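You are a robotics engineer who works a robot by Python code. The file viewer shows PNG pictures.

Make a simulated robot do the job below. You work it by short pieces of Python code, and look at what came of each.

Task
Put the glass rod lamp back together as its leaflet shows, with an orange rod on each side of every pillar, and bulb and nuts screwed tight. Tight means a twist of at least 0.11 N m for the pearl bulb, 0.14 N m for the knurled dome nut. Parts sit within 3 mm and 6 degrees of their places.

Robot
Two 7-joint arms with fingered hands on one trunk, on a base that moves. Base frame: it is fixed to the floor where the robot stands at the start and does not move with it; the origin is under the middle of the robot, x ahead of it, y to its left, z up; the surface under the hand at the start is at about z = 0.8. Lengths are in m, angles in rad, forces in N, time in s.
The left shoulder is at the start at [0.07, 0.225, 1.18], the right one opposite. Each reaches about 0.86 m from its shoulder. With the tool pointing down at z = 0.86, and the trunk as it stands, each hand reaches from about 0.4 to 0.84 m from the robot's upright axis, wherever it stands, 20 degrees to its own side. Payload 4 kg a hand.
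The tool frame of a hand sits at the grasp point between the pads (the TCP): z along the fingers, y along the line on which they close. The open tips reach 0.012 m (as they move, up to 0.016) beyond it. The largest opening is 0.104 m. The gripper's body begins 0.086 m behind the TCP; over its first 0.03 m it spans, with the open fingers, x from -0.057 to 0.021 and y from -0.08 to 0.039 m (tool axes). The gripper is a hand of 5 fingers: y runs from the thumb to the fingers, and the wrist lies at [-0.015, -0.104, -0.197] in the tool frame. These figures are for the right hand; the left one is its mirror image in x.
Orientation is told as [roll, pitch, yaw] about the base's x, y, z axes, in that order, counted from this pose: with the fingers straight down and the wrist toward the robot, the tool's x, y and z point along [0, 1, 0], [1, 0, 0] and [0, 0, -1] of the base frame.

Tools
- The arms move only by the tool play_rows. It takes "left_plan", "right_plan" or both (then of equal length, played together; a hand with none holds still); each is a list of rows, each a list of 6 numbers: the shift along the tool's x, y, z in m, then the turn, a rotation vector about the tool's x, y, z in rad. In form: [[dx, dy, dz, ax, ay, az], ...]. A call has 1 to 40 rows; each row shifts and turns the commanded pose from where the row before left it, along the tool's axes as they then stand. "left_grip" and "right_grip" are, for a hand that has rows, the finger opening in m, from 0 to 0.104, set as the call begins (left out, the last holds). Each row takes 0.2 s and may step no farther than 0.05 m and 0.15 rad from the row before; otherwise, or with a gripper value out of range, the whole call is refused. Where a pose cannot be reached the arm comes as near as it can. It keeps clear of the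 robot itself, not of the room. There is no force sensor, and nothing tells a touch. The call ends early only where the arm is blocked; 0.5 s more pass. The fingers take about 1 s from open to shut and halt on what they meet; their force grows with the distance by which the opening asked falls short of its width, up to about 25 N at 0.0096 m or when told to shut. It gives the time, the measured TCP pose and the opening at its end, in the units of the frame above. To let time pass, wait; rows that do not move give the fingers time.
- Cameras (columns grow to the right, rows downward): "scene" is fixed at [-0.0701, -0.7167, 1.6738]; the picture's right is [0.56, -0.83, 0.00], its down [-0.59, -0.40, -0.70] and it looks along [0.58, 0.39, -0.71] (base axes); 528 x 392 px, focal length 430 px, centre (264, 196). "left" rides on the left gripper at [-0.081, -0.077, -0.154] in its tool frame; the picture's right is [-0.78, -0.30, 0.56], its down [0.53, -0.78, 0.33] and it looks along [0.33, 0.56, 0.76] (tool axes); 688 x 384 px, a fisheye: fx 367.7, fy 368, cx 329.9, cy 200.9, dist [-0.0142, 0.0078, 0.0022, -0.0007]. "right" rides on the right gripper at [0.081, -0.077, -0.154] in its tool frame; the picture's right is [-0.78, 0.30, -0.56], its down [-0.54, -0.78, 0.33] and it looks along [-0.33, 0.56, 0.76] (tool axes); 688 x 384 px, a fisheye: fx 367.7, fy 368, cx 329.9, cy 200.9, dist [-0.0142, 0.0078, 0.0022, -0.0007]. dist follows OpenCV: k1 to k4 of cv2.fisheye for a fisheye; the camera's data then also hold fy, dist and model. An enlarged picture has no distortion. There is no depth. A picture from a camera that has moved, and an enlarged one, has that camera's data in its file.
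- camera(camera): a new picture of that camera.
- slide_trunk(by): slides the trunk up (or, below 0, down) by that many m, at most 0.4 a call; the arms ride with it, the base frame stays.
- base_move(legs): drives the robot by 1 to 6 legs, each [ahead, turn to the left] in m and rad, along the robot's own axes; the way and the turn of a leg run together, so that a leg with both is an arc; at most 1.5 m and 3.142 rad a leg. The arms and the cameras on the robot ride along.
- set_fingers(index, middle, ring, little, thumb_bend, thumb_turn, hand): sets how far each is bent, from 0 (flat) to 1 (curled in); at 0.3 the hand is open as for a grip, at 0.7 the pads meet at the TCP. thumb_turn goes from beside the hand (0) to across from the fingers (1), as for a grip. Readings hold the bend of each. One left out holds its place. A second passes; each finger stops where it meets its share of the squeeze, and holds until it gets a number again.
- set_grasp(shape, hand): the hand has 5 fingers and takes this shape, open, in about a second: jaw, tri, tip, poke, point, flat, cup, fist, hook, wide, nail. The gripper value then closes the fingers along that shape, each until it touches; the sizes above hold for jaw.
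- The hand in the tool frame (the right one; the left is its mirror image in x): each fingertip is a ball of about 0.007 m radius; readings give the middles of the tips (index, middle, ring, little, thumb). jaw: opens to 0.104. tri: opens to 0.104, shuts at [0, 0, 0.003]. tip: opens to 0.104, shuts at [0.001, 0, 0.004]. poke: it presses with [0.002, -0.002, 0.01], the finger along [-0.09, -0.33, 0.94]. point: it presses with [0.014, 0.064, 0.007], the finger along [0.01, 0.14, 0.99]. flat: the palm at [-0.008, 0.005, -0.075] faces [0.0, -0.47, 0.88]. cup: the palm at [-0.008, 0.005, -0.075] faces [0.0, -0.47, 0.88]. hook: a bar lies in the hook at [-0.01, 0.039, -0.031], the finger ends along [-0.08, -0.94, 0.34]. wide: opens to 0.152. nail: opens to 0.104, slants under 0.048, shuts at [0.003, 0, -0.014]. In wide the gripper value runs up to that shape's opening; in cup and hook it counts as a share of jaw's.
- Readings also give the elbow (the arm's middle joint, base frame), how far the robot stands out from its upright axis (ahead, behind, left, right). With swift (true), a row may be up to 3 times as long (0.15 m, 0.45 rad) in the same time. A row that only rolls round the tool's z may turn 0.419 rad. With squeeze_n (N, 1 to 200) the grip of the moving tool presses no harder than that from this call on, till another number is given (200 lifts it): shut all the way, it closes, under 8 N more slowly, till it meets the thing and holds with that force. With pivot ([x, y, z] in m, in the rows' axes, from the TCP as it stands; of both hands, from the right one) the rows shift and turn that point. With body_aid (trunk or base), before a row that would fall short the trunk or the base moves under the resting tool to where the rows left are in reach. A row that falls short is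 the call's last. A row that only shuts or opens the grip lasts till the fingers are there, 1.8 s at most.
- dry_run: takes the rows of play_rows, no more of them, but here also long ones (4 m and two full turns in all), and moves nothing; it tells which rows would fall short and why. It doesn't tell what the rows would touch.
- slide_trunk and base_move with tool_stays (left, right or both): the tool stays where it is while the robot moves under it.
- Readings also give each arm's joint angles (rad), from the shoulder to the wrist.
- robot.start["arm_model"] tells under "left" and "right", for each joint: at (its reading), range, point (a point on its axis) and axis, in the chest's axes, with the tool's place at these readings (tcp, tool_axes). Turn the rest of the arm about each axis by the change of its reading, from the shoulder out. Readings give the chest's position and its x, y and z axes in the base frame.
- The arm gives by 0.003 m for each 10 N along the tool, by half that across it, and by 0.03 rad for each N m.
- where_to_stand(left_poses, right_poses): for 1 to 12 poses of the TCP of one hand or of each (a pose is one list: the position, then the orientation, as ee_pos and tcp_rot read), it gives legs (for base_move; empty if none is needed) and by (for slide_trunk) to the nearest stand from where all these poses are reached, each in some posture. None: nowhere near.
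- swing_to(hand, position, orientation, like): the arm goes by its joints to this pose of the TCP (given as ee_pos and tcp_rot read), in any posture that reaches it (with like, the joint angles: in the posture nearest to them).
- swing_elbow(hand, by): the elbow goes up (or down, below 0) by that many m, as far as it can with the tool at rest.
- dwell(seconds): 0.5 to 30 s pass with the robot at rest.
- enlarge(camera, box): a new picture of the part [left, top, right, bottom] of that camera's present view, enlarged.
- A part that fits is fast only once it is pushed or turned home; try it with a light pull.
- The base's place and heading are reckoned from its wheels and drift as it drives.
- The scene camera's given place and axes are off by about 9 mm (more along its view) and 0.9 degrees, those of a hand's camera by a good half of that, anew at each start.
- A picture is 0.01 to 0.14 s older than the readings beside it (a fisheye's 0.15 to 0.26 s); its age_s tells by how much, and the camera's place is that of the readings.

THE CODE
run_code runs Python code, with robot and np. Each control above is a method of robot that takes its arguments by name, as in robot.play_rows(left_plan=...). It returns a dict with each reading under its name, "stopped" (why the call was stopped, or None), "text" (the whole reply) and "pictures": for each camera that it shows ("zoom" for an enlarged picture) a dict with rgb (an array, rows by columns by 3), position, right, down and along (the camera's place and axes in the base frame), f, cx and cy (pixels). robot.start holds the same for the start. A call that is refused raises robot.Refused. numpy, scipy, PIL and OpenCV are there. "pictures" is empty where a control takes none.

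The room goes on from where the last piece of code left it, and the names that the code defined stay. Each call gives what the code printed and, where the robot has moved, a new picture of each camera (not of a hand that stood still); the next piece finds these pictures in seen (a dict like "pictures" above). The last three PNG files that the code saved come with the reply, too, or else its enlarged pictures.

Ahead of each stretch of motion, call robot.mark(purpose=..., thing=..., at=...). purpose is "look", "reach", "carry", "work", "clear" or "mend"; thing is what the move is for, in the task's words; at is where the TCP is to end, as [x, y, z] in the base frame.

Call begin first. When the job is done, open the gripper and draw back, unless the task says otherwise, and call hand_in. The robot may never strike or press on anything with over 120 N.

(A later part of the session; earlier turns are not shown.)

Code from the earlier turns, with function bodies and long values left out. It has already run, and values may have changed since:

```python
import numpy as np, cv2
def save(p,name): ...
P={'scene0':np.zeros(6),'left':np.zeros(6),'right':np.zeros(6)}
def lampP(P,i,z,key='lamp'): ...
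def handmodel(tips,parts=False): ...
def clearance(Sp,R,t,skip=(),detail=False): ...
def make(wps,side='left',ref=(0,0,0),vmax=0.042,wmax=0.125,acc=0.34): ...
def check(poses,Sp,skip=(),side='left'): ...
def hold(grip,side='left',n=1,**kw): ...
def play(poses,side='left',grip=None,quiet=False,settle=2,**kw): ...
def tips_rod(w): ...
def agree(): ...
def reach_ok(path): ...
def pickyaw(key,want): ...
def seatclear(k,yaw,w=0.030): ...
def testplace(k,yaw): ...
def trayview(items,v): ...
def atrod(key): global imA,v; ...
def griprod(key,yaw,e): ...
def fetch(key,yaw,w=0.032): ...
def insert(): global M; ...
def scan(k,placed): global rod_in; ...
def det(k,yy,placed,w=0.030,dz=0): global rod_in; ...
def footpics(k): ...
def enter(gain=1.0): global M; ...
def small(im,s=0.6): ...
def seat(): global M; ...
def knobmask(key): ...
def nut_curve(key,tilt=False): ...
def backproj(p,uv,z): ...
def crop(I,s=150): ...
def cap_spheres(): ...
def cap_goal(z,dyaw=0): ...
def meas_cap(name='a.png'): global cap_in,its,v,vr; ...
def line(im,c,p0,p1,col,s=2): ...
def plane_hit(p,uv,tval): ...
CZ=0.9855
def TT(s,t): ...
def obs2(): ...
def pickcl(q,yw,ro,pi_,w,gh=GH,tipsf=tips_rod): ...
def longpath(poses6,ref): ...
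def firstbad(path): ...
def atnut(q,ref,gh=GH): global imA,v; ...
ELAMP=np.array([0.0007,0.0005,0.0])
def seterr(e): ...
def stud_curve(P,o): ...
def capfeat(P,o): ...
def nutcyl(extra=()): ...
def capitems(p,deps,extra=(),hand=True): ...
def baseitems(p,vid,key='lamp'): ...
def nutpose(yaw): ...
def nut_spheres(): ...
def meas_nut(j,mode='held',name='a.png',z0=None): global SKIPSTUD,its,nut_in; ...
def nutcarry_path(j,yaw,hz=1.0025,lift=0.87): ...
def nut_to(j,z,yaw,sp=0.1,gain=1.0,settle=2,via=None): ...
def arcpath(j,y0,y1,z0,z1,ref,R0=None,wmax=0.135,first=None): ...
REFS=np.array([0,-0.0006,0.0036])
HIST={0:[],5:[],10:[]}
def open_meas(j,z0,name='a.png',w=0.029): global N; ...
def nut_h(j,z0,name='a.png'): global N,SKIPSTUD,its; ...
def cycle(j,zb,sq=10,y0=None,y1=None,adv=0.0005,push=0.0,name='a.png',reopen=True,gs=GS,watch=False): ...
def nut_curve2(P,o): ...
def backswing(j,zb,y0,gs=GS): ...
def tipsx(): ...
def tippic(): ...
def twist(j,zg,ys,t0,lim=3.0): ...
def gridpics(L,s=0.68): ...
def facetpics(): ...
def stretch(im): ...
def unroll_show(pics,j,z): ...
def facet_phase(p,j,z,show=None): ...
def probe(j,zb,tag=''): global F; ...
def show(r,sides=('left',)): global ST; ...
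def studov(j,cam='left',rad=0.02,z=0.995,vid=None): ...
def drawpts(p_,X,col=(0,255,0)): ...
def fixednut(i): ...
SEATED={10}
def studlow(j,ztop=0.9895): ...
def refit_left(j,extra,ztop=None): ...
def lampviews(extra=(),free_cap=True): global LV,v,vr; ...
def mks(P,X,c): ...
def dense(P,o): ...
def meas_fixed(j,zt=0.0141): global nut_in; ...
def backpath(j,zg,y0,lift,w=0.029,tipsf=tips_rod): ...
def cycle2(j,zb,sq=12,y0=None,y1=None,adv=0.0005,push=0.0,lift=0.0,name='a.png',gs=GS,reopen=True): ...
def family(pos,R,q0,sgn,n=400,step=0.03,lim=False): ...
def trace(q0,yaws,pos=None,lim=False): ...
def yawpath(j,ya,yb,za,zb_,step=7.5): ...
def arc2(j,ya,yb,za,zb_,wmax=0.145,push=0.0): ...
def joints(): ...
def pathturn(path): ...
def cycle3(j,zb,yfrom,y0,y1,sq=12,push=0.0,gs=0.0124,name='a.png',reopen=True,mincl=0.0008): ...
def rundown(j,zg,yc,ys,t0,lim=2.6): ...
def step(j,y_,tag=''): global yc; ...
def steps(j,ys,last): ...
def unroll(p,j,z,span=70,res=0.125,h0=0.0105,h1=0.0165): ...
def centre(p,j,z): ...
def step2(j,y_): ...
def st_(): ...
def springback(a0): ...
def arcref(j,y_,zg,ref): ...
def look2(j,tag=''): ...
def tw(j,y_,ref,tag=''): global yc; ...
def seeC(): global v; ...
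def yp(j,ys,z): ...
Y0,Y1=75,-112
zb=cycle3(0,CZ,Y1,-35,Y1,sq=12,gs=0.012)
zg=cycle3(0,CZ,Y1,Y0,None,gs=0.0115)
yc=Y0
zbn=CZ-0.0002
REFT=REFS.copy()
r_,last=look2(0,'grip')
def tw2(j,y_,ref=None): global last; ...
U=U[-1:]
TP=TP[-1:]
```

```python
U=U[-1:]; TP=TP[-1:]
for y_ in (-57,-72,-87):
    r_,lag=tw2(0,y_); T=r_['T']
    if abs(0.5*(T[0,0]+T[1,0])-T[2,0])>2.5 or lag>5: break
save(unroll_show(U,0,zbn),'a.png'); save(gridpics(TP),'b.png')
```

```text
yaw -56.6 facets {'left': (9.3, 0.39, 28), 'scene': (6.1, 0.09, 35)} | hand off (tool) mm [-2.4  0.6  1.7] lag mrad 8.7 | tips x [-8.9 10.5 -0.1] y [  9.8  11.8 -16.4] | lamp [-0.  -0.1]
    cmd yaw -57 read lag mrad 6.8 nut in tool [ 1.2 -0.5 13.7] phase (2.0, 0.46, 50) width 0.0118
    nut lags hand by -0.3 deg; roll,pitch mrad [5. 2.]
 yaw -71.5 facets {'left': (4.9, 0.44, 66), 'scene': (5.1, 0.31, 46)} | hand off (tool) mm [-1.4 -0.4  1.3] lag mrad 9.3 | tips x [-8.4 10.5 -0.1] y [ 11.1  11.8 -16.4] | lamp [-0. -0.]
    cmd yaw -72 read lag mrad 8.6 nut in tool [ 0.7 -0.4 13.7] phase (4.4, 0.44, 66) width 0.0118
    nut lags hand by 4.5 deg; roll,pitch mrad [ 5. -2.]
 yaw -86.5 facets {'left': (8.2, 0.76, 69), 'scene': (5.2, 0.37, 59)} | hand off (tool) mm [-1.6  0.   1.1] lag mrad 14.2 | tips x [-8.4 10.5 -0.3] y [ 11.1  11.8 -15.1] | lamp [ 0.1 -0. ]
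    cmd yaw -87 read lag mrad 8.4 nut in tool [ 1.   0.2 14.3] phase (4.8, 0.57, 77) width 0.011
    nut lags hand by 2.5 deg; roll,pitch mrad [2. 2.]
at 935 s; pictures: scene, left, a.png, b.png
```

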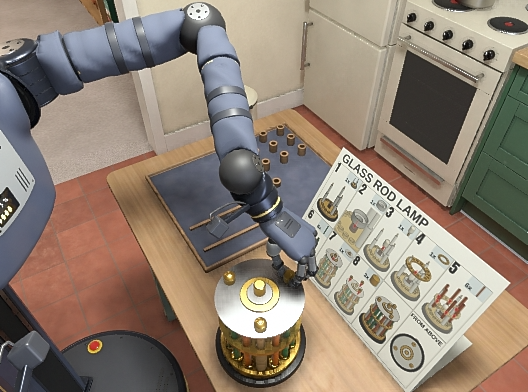

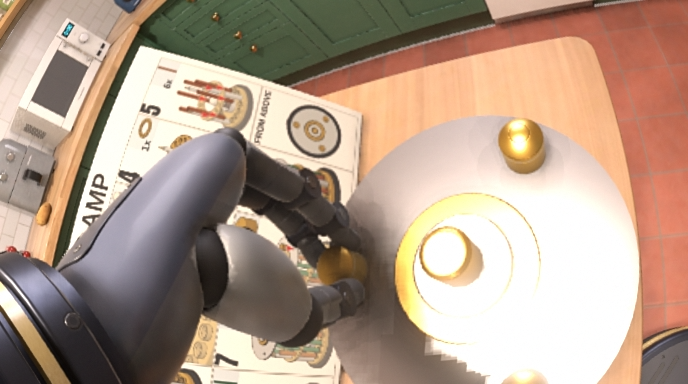

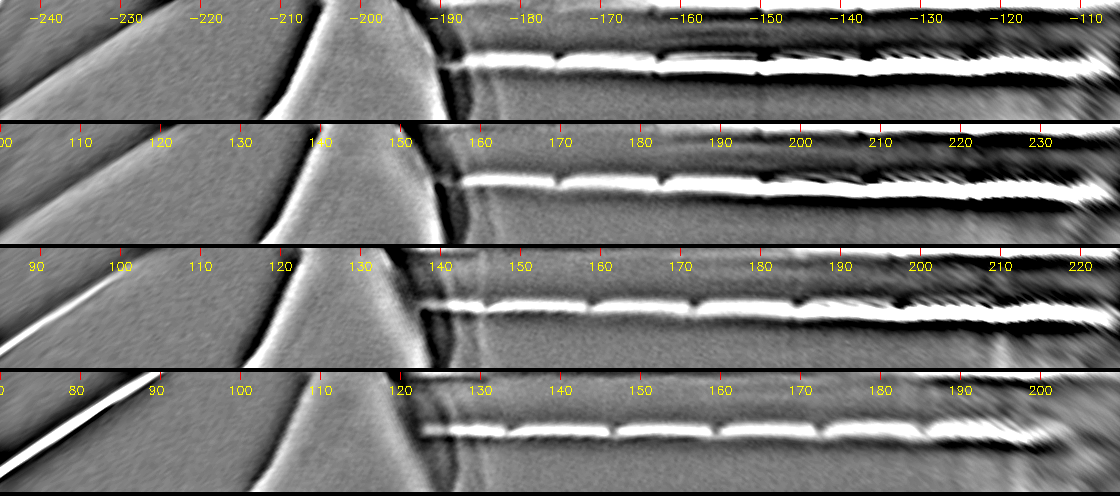

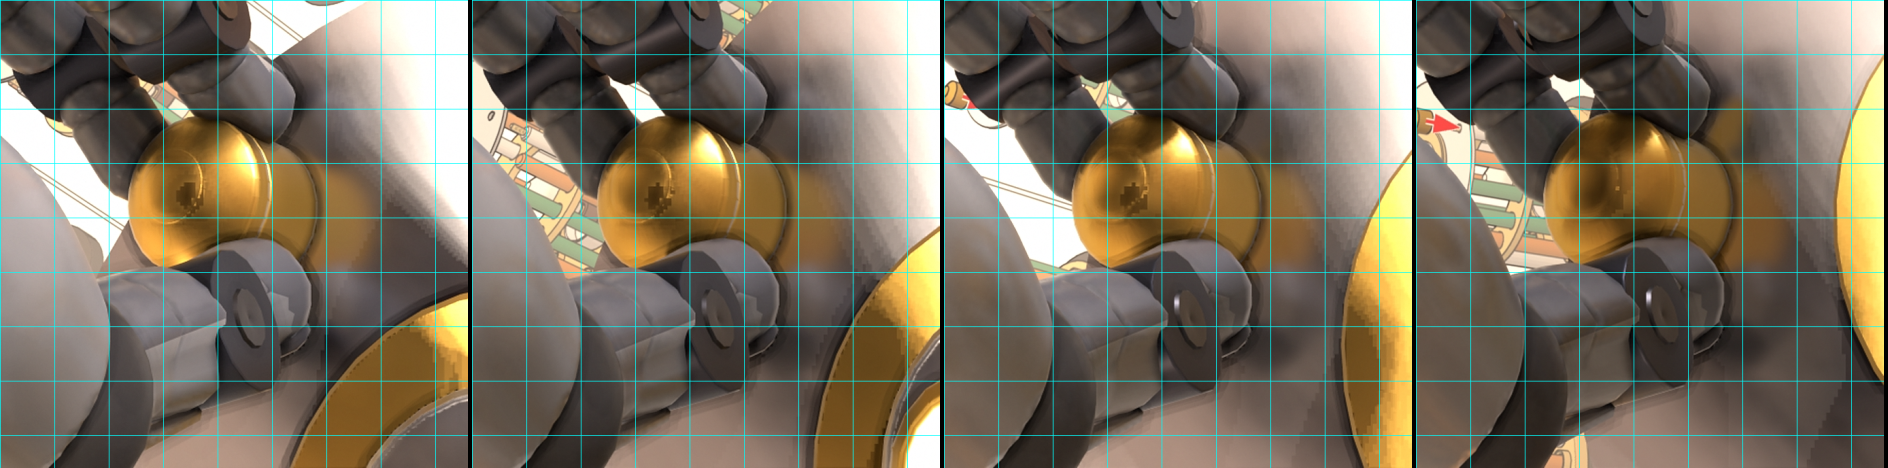

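```python
U=U[-1:]; TP=TP[-1:]
for y_ in (-94,-101,-108):
    r_,lag=tw2(0,y_); T=r_['T']
    if abs(0.5*(T[0,0]+T[1,0])-T[2,0])>3: break
save(unroll_show(U,0,zbn),'a.png'); save(gridpics(TP),'b.png')
```

```text
yaw -93.4 facets {'left': (3.6, 0.43, 80), 'scene': (11.7, 0.44, 46)} | hand off (tool) mm [-0.9  0.3  1.2] lag mrad 15.4 | tips x [-8.4  9.5  0. ] y [ 11.1  12.1 -14.8] | lamp [ 0.1 -0. ]
    cmd yaw -94 read lag mrad 9.6 nut in tool [ 0.4  0.2 14.1] phase (12.7, 0.71, 79) width 0.0125
    nut lags hand by 2.0 deg; roll,pitch mrad [ 8. -1.]
 yaw -100.3 facets {'left': (8.4, 0.82, 78), 'scene': (6.9, 0.29, 41)} | hand off (tool) mm [-0.6 -0.1  1.7] lag mrad 10.9 | tips x [-9.6  9.5  0. ] y [ 11.5  12.1 -14.8] | lamp [ 0. -0.]
    cmd yaw -101 read lag mrad 11.8 nut in tool [ 0.  -0.1 13.4] phase (7.6, 0.88, 78) width 0.0126
    nut lags hand by 1.9 deg; roll,pitch mrad [ 2. -1.]
 yaw -107.5 facets {'left': (4.1, 0.66, 79), 'scene': (3.1, 0.49, 40)} | hand off (tool) mm [-0.6  0.2  1.5] lag mrad 13.0 | tips x [-9.6  9.5 -0.2] y [ 11.5  12.1 -14.9] | lamp [ 0.1 -0. ]
    cmd yaw -108 read lag mrad 8.0 nut in tool [ 0.1  0.1 14. ] phase (1.4, 0.73, 77) width 0.012
    nut lags hand by 0.8 deg; roll,pitch mrad [ 2. -4.]
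at 938 s; pictures: scene, left, a.png, b.png
```

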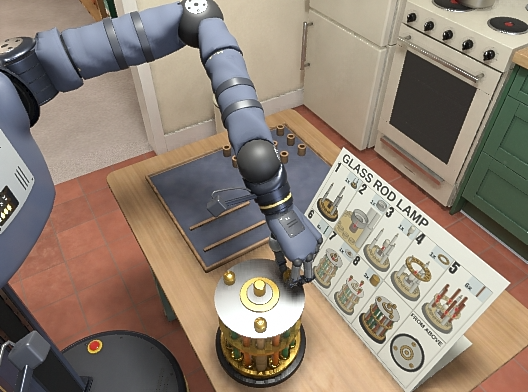

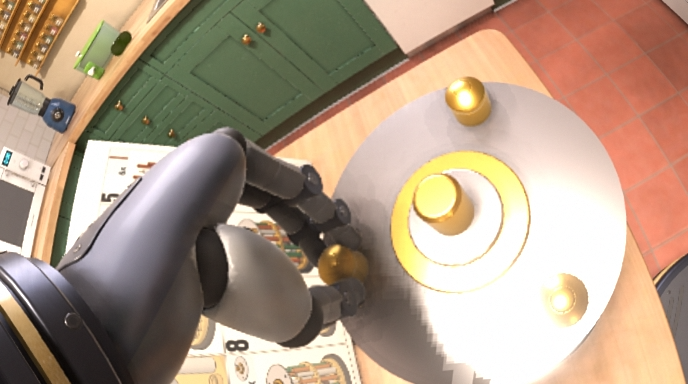

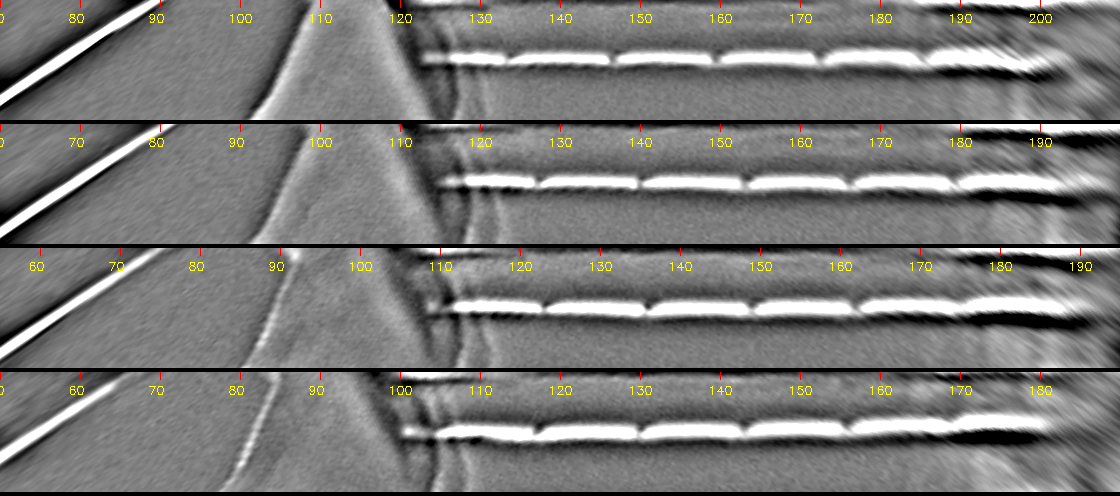

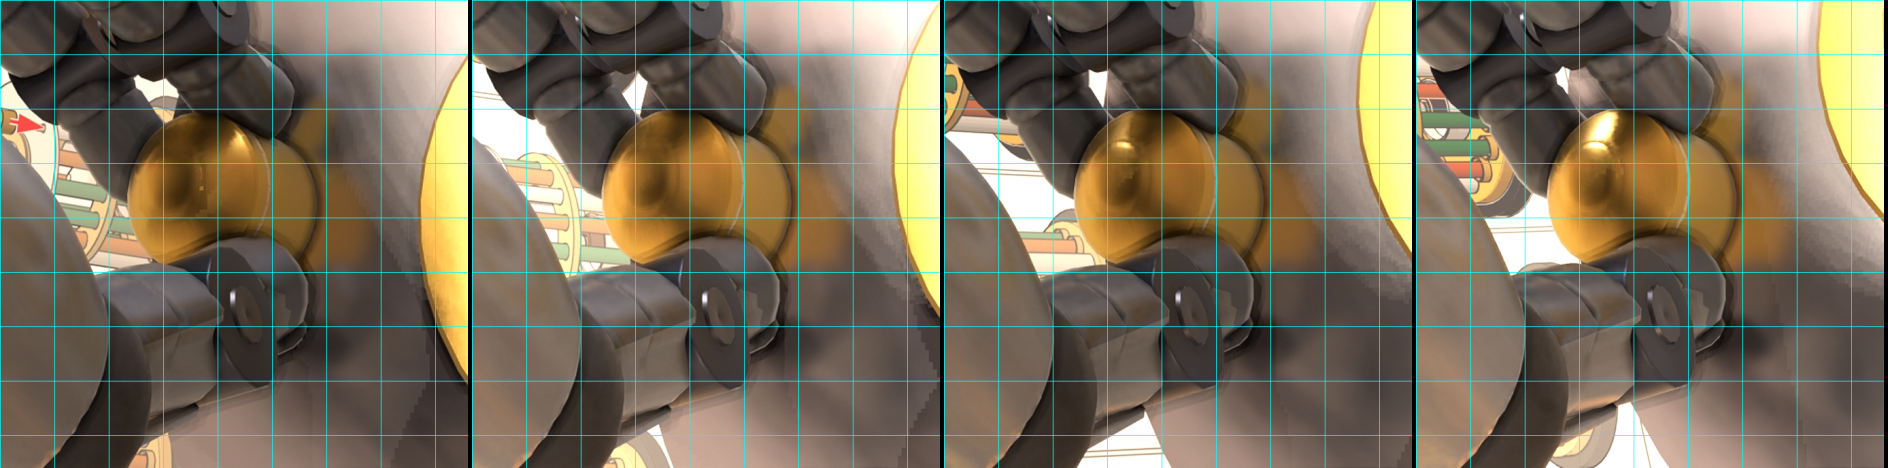

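```python
U=U[-1:]; TP=TP[-1:]
pa=arcref(0,-116,zg,REFT); assert reach_ok(pa); tw2(0,-116); print(joints())
a0=st_(); hold(0.026,settle=0,quiet=True); springback(a0); r_,last=look2(0,'open')
zb=nut_h(0,zbn,name=None); HIST[0].append(round(float(zb-CZ)*1e3,2))
save(unroll_show(U,0,zbn),'a.png'); save(gridpics(TP),'b.png')
```

```text
yaw -115.7 facets {'left': (5.2, 0.56, 73), 'scene': (2.7, 0.02, 46)} | hand off (tool) mm [-1.4  0.3  1. ] lag mrad 7.3 | tips x [-9.6  9.3 -1.1] y [ 11.5  12.8 -14.8] | lamp [ 0. -0.]
    cmd yaw -116 read lag mrad 4.6 nut in tool [ 1.5  1.1 15.4] phase (1.5, 0.77, 69) width 0.0122
    nut lags hand by 8.1 deg; roll,pitch mrad [0. 2.]
([1.72, 0.48, -2.03, 1.65, -1.62, 0.54, -2.89], [0.5517, -0.1646, 1.3147])
spring-back: rot mrad [ 2. -4. -3.] pos in tool mm [ 2.  -0.3 -3.1] | bend [0.67, 0.66, 1.0, 1.0, 0.64, 1.0] -> [0.6, 0.6, 0.97, 0.98, 0.58, 1.0]
open yaw -115.9 facets {'left': (3.5, 0.64, 84), 'scene': (3.2, 0.36, 67)} | hand off (tool) mm [ 0.4 -0.3 -2.4] lag mrad 3.2 | tips x [-8.6  9.1  0.5] y [ 20.4  20.4 -19.5] | lamp [ 0.1 -0. ]
    cmd yaw -116 read lag mrad 1.6 nut in tool [-0.7  0.7 18. ] phase (2.8, 0.62, 83) width 0.0278
nut 0 over cap -0.49 {'scene': (36, -0.35), 'right': (44, -0.59), 'left': (67, -0.15)} fits [0.2  0.25 0.18] lamp [ 0.1 -0. ] cap [-0.6 -0.5 -0.2]
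at 940 s; pictures: scene, left, a.png, b.png
```

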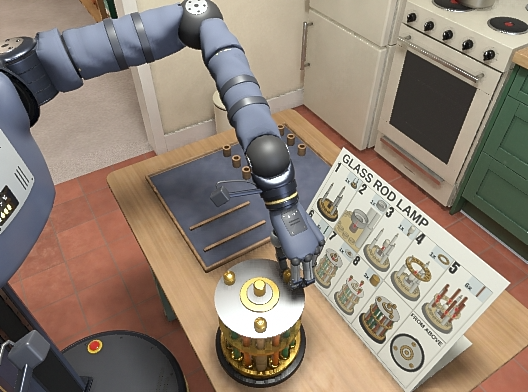

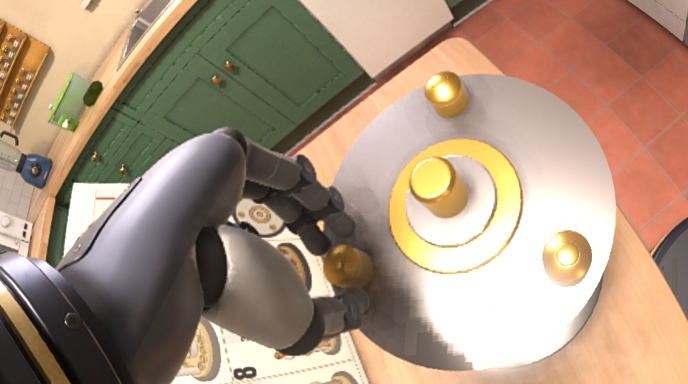

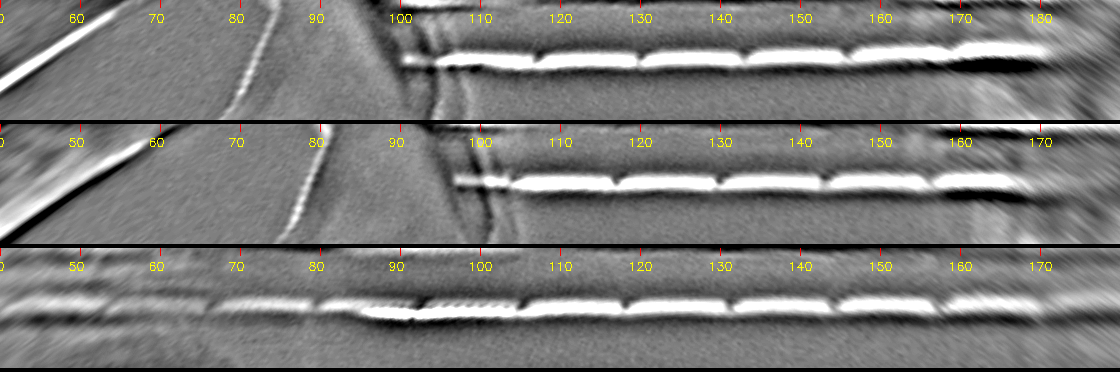

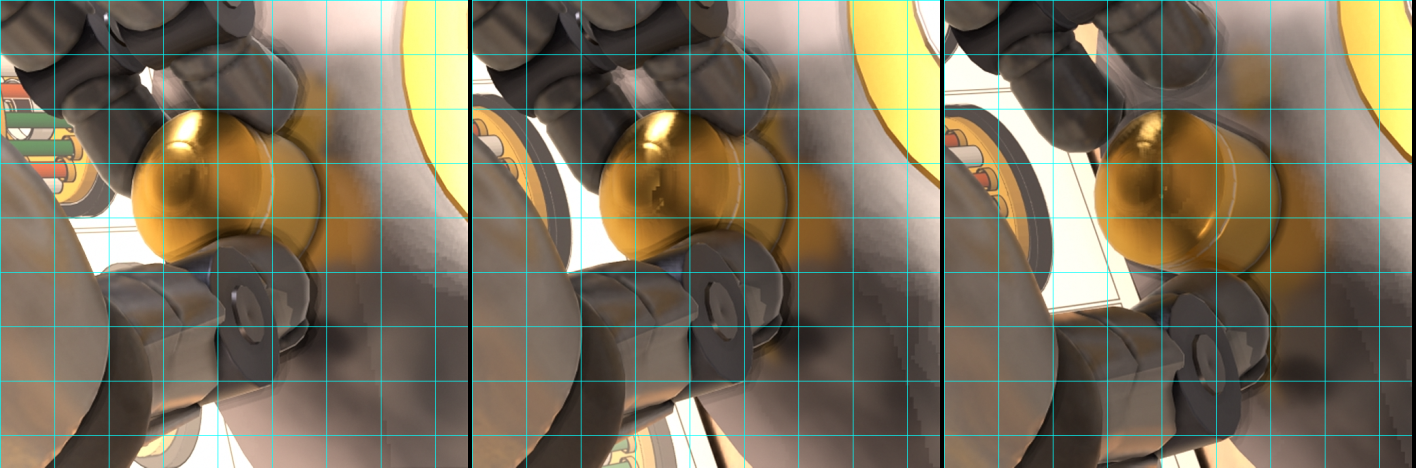

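```python
U=[];TP=[]; seterr(ELAMP); obs2(); zg=CZ+0.0100; REFT=np.array([-0.0005,0.0,0.0036])
path=arcref(0,-84,zg,REFT); check(path,handmodel(tips_rod(0.026)),skip=('stud0',)); play(path,settle=0,quiet=True); yc=-84
hold(0.0,squeeze_n=18,settle=3,quiet=True); r_,last=look2(0,'grip')
zg=CZ+0.0122; tw2(0,-91,np.array([0.0005,0,0.0036])); tw2(0,-98,np.array([0.0015,0,0.0036]))
save(unroll_show(U,0,zbn),'a.png'); save(gridpics(TP),'b.png')
```

```text
rows 7 min clearance mm 2.6 lampbody row 6
grip yaw -84.3 facets {'left': (3.2, 0.67, 83), 'scene': (2.7, 0.34, 65)} | hand off (tool) mm [ 0.2 -0.5  0.5] lag mrad -2.8 | tips x [-9.   8.6  0.1] y [ 12.3  10.6 -16. ] | lamp [ 0.1 -0. ]
    cmd yaw -84 read lag mrad -4.9 nut in tool [-0.6  0.1 13.8] phase (2.3, 0.67, 84) width 0.0132
 yaw -91.0 facets {'left': (7.1, 0.68, 77), 'scene': (3.2, 0.26, 63)} | hand off (tool) mm [1.4 0.3 3. ] lag mrad 2.4 | tips x [-9.   8.6 -1.1] y [ 12.3  10.6 -14.8] | lamp [ 0.  -0.1]
    cmd yaw -91 read lag mrad -0.8 nut in tool [-0.3  0.7 15.2] phase (2.6, 0.32, 81) width 0.0122
    nut lags hand by 7.3 deg; roll,pitch mrad [-2. -3.]
 yaw -97.6 facets {'left': (3.1, 0.83, 75), 'scene': (2.6, 0.49, 55)} | hand off (tool) mm [ 3.1 -0.6  2.6] lag mrad 6.7 | tips x [-9.   9.7 -2. ] y [ 12.3   9.4 -14.3] | lamp [ 0.1 -0. ]
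    cmd yaw -98 read lag mrad 7.4 nut in tool [-1.2  0.6 14.4] phase (2.8, 0.8, 76) width 0.0116
    nut lags hand by 7.2 deg; roll,pitch mrad [3. 1.]
at 946 s; pictures: scene, left, a.png, b.png
```

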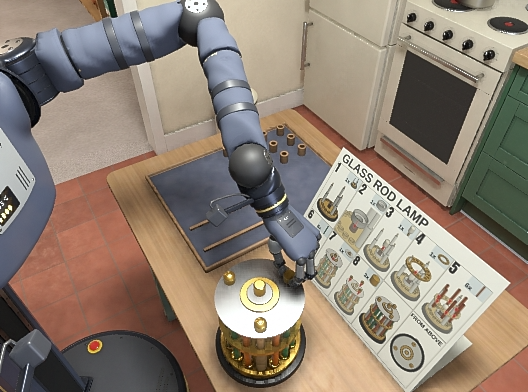

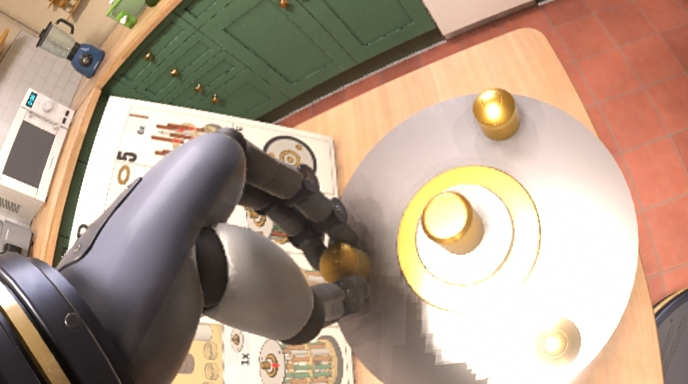

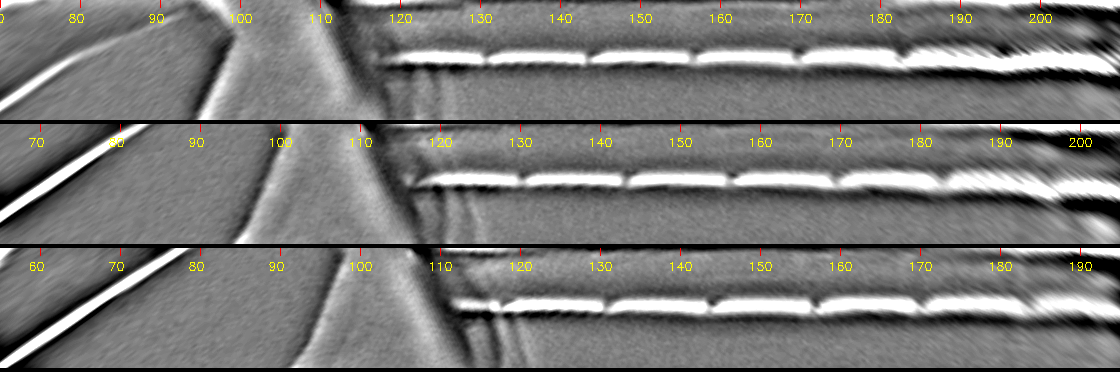

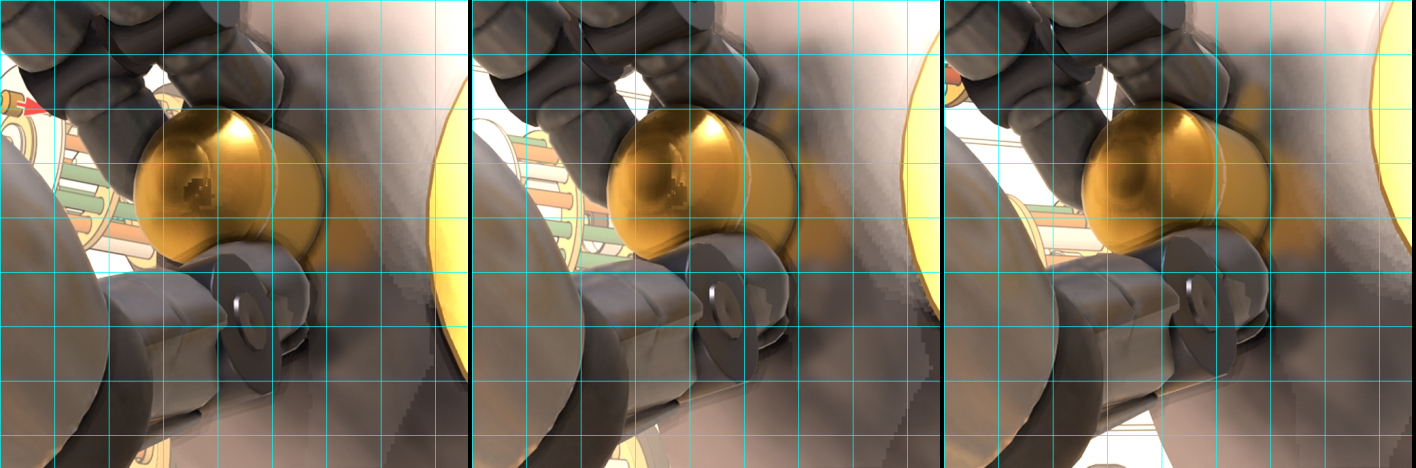

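```python
robot.mark(purpose='clear',thing='third dome nut',at=[0.35,-0.503,1.045])
play(arcref(0,-98,CZ+0.0122,REFS),grip=0.029,settle=3,quiet=True); zb=nut_h(0,zbn,name='b.png'); SEATED.add(0)
obs2(); seterr(ELAMP); s0=lampP(P,0,0)[:2]; s=lampP(P,10,0)[:2]; zg=CZ+0.0100; REFT=np.array([-0.0005,0.0,0.0036]); YA=-40
W=[((*s0,1.048,-92,0,0),0.02,0.7),((*s,1.048,YA-6,0,0),0.02,1),((*s,zg,YA,0,0),0,0.35)]
path=make(W,ref=REFT); print([(float(round(c_[0]*1e3,1)),c_[1]) for c_ in (clearance(handmodel(tips_rod(0.029)),*q_) for q_ in path)]); c=check(path,handmodel(tips_rod(0.029))); assert c>0.0015 and reach_ok(path) and abs(pathturn(path)-58)<3
robot.mark(purpose='reach',thing='first dome nut',at=[float(s[0]),float(s[1]),0.999])
play(path,settle=2,quiet=True); yc=YA; U=[];TP=[]; SEATED.discard(10); SKIPSTUD=10
r_,last=look2(10,'open'); save(gridpics(TP),'a.png')
```

```text
nut 0 over cap -0.75 {'scene': (49, -0.44), 'right': (49, -1.06), 'left': (70, 0.13)} fits [0.23 0.25 0.16] lamp [ 0.1 -0. ] cap [-0.6 -0.5 -0.2]
[(7.9, 'stud0'), (24.9, 'stud0'), (35.9, 'stud0'), (34.8, 'knob'), (24.1, 'knob'), (19.6, 'knob'), (20.5, 'knob'), (29.3, 'knob'), (36.9, 'stud10'), (36.2, 'stud10'), (27.1, 'stud10'), (14.5, 'stud10'), (5.3, 'stud10'), (2.6, 'lampbody')]
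rows 14 min clearance mm 2.6 lampbody row 13
open yaw -39.8 facets {'left': (5.2, 0.05, 54), 'right': (11.2, 0.17, 47), 'scene': (7.9, 0.69, 30)} | hand off (tool) mm [-0.4  1.7  0.4] lag mrad 3.6 | tips x [-8.5  9.2  0.1] y [ 20.4  21.2 -21.1] | lamp [ 0.1 -0. ]
    cmd yaw -40 read lag mrad 3.1 nut in tool [-0.2 -1.7 13. ] phase (4.3, 0.1, 54) width 0.0284
at 951 s; pictures: scene, left, b.png, a.png
```

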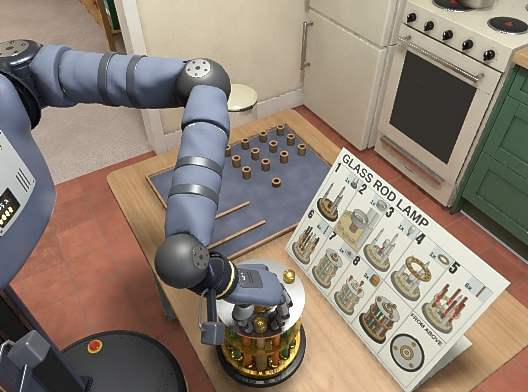

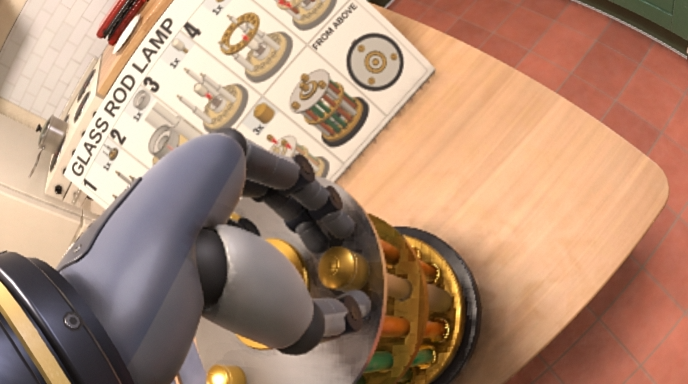

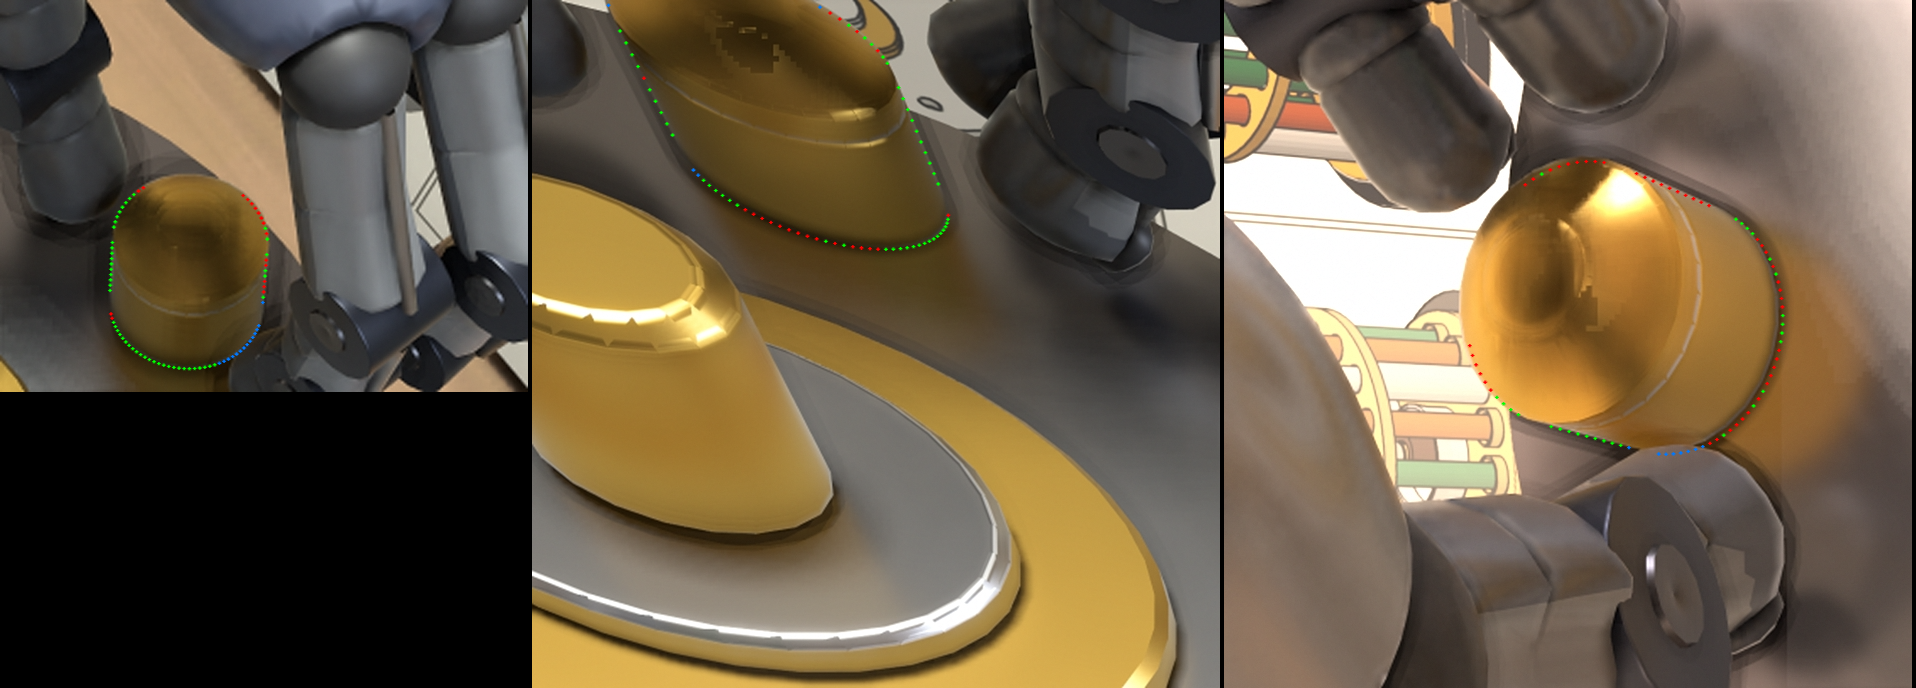

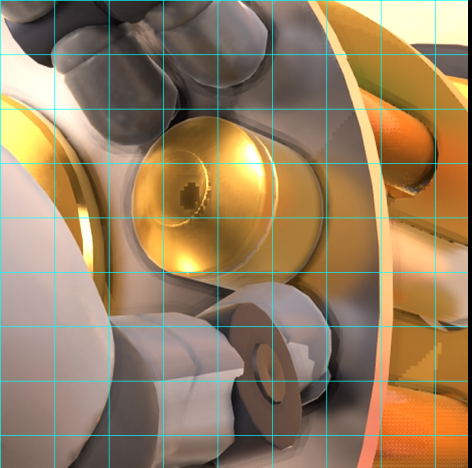

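```python
robot.mark(purpose='work',thing='first dome nut',at=[float(s[0]),float(s[1]),1.0])
ry=0.001; zg=CZ+0.0104; U=[];TP=[]
play(arcref(10,YA,zg,np.array([-0.0005,ry,0.0036])),grip=0.0,squeeze_n=18,settle=9,quiet=True); r_,last=look2(10,'grip')
zg=CZ+0.0122; tw2(10,-47,np.array([0.0005,ry,0.0036])); tw2(10,-54,np.array([0.0015,ry,0.0036]))
save(unroll_show(U,10,zbn),'a.png'); save(gridpics(TP),'b.png')
```

```text
grip yaw -39.8 facets {'left': (5.1, 0.08, 56), 'right': (9.8, 0.41, 49), 'scene': (2.2, 0.45, 14)} | hand off (tool) mm [-1.   0.3  0.6] lag mrad 4.2 | tips x [-9.5  7.3 -1.8] y [ 13.1  12.9 -15.5] | lamp [ 0.1 -0. ]
    cmd yaw -40 read lag mrad 3.1 nut in tool [-0.3  0.5 12.7] phase (6.7, 0.08, 57) width 0.0122
 yaw -46.9 facets {'left': (0.4, 0.32, 57), 'right': (9.8, 0.44, 48), 'scene': (6.0, 0.48, 9)} | hand off (tool) mm [ 0.5 -0.2  2.4] lag mrad 3.4 | tips x [-8.   7.3 -1.5] y [ 13.1  12.9 -14.4] | lamp [ 0.1 -0. ]
    cmd yaw -47 read lag mrad 1.3 nut in tool [-0.6  1.1 13.5] phase (12.5, 0.31, 57) width 0.0121
    nut lags hand by -0.1 deg; roll,pitch mrad [4. 1.]
 yaw -53.8 facets {'left': (9.3, 0.55, 57), 'right': (10.7, 0.24, 47), 'scene': (7.8, 0.71, 30)} | hand off (tool) mm [ 1.3 -0.   2.5] lag mrad 4.6 | tips x [-8.4  8.7 -1.5] y [ 14.2  12.2 -15.2] | lamp [ 0.2 -0. ]
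    cmd yaw -54 read lag mrad 3.5 nut in tool [-0.8  0.7 13. ] phase (9.7, 0.57, 57) width 0.0118
    nut lags hand by 4.2 deg; roll,pitch mrad [4. 5.]
at 955 s; pictures: scene, left, a.png, b.png
```

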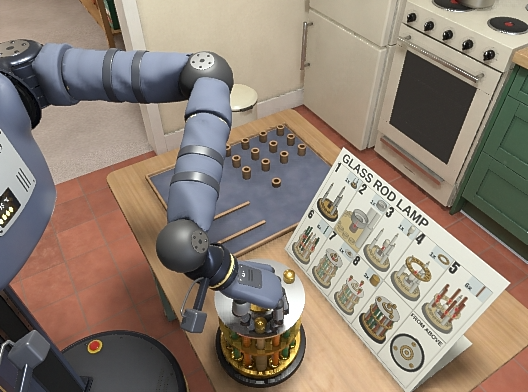

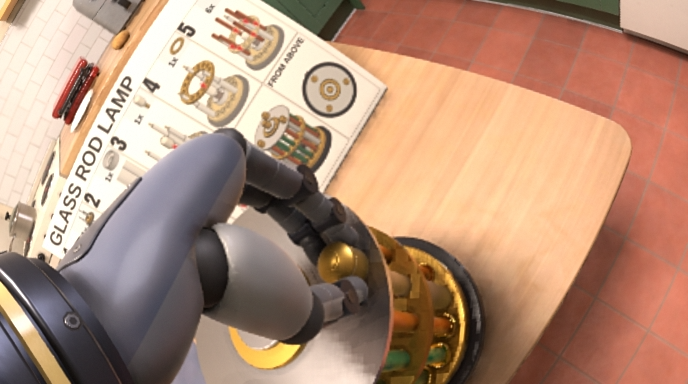

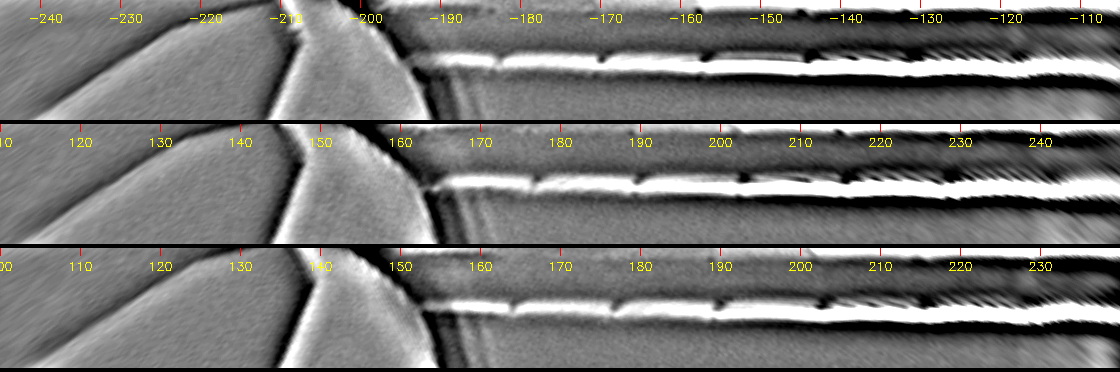

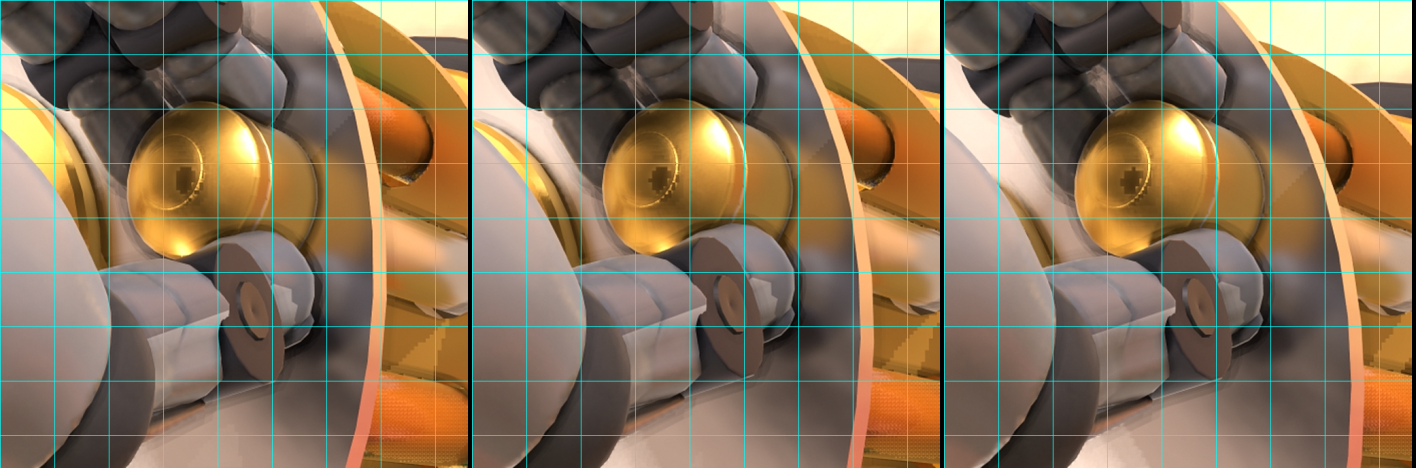

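```python
U=U[-1:];TP=TP[-1:]; REFT=np.array([0.0015,ry,0.0036])
hold(0.0,squeeze_n=25,settle=1,quiet=True); print(ST['left_gripper_width'],tipsx())
for y_ in (-61,-68,-75):
    r_,lag=tw2(10,y_); T=r_['T']
    if abs(T[2,0])>4.5 or abs(r_['e'][0])>0.004: break
save(unroll_show(U,10,zbn),'a.png'); save(gridpics(TP),'b.png')
```

```text
0.0114 [[ -9.2  13.3   3.7]
 [  9.9  11.2   3.1]
 [  0.9 -14.3   2.4]]
 yaw -60.8 facets {'left': (5.1, 0.25, 53), 'right': (10.0, 0.19, 44), 'scene': (9.1, 0.31, 43)} | hand off (tool) mm [ 0.7 -0.8  2.9] lag mrad 7.7 | tips x [-9.2  8.8 -0.4] y [ 13.3  12.1 -13.5] | lamp [ 0.1 -0.1]
    cmd yaw -61 read lag mrad 3.7 nut in tool [ 0.6  1.7 14. ] phase (8.5, 0.1, 47) width 0.0112
    nut lags hand by 5.8 deg; roll,pitch mrad [ 5. -2.]
 yaw -67.8 facets {'left': (3.9, 0.07, 44), 'right': (1.5, 0.15, 46), 'scene': (8.6, 0.46, 43)} | hand off (tool) mm [ 1.4 -1.6  2.8] lag mrad 5.0 | tips x [-11.1   8.8  -1.6] y [ 12.2  12.1 -14. ] | lamp [ 0.2 -0. ]
    cmd yaw -68 read lag mrad 2.8 nut in tool [-0.4  1.7 13.8] phase (9.2, 0.52, 53) width 0.0113
    nut lags hand by 7.7 deg; roll,pitch mrad [5. 1.]
 yaw -74.9 facets {'left': (4.8, 0.41, 75), 'right': (5.2, 0.14, 38), 'scene': (4.0, 0.39, 31)} | hand off (tool) mm [ 1.7 -0.9  2.6] lag mrad 5.3 | tips x [-11.1   8.8  -3.8] y [ 12.2  11.  -13.4] | lamp [ 0.2 -0.1]
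    cmd yaw -75 read lag mrad 1.0 nut in tool [-1.4  1.3 12.9] phase (5.7, 0.41, 74) width 0.0113
    nut lags hand by 3.5 deg; roll,pitch mrad [4. 0.]
at 959 s; pictures: scene, left, a.png, b.png
```

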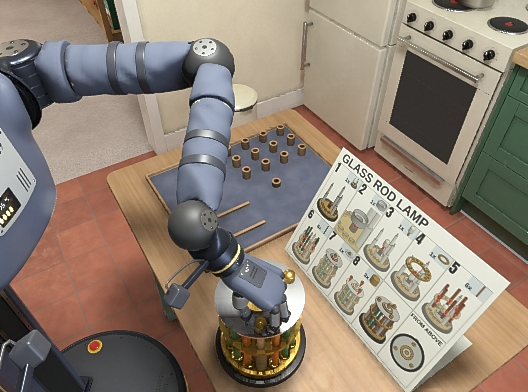

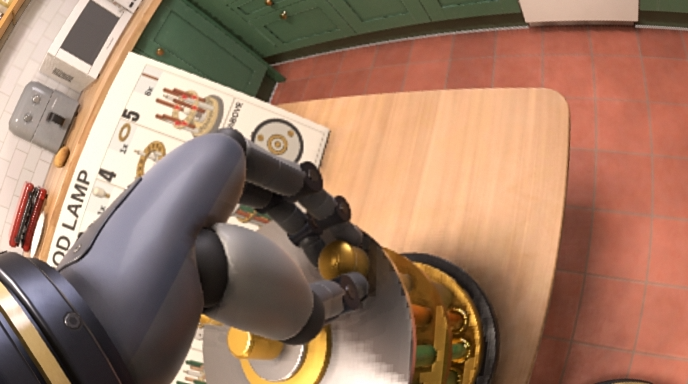

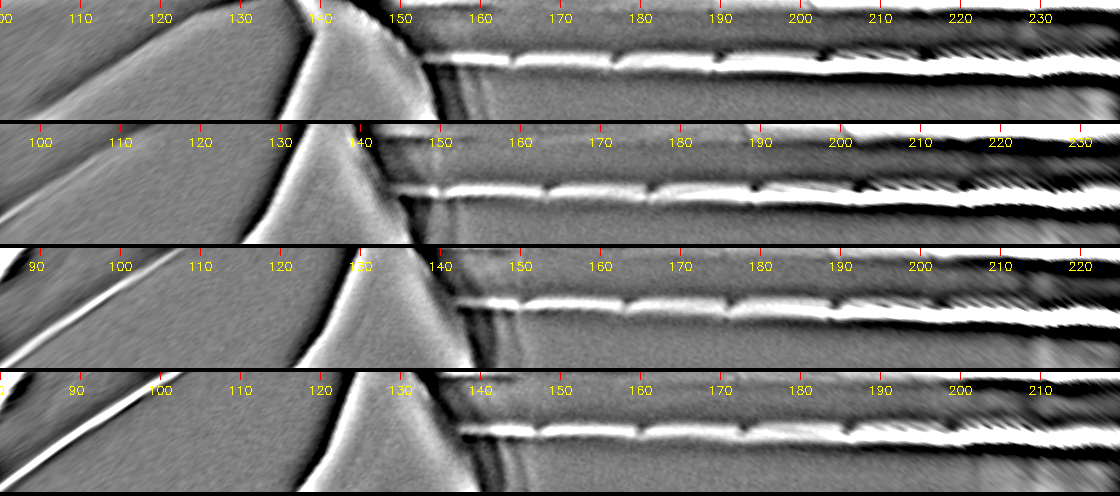

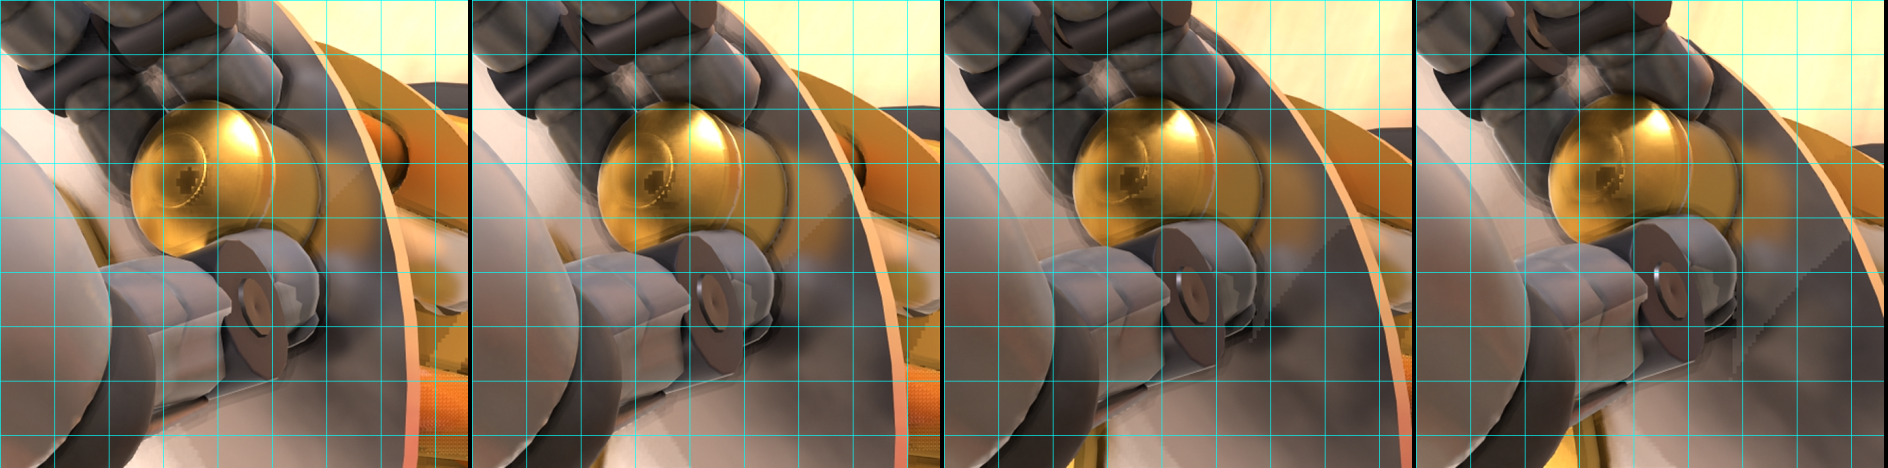

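```python
U=U[-1:];TP=TP[-1:]
for y_ in (-82,-89,-96):
    r_,lag=tw2(10,y_); T=r_['T']
    if abs(T[2,0])>5.5 or abs(r_['e'][0])>0.004: break
save(unroll_show(U,10,zbn),'a.png'); save(gridpics(TP),'b.png')
```

```text
yaw -81.5 facets {'left': (0.4, 0.48, 78), 'right': (11.6, 0.58, 79), 'scene': (5.6, 0.58, 27)} | hand off (tool) mm [ 2.3 -0.2  2.3] lag mrad 10.8 | tips x [-11.2   8.5  -3.8] y [ 12.8  12.9 -13.4] | lamp [ 0.1 -0.1]
    cmd yaw -82 read lag mrad 9.2 nut in tool [-1.3  1.8 14.3] phase (0.2, 0.37, 79) width 0.011
    nut lags hand by 1.5 deg; roll,pitch mrad [10. -2.]
 yaw -88.1 facets {'left': (6.0, 0.74, 76), 'right': (6.0, 0.53, 80), 'scene': (3.7, 0.49, 34)} | hand off (tool) mm [ 2.6 -0.8  2.5] lag mrad 17.6 | tips x [-11.2   9.3  -3.8] y [ 12.8  10.8 -13.4] | lamp [ 0.1 -0.1]
    cmd yaw -89 read lag mrad 15.3 nut in tool [-1.8  1.3 13. ] phase (6.5, 0.76, 76) width 0.0113
    nut lags hand by 0.4 deg; roll,pitch mrad [ 7. -5.]
 yaw -95.6 facets {'left': (1.0, 0.85, 76), 'right': (0.2, 0.65, 84), 'scene': (5.0, 0.43, 27)} | hand off (tool) mm [ 0.9 -0.8  2.7] lag mrad 10.1 | tips x [-6.6  9.3 -1.8] y [ 13.8  10.8 -13.8] | lamp [ 0.2 -0.1]
    cmd yaw -96 read lag mrad 7.5 nut in tool [ 0.3  1.7 13.6] phase (1.3, 0.82, 76) width 0.0119
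    nut lags hand by 1.8 deg; roll,pitch mrad [ 7. -4.]
at 962 s; pictures: scene, left, a.png, b.png
```

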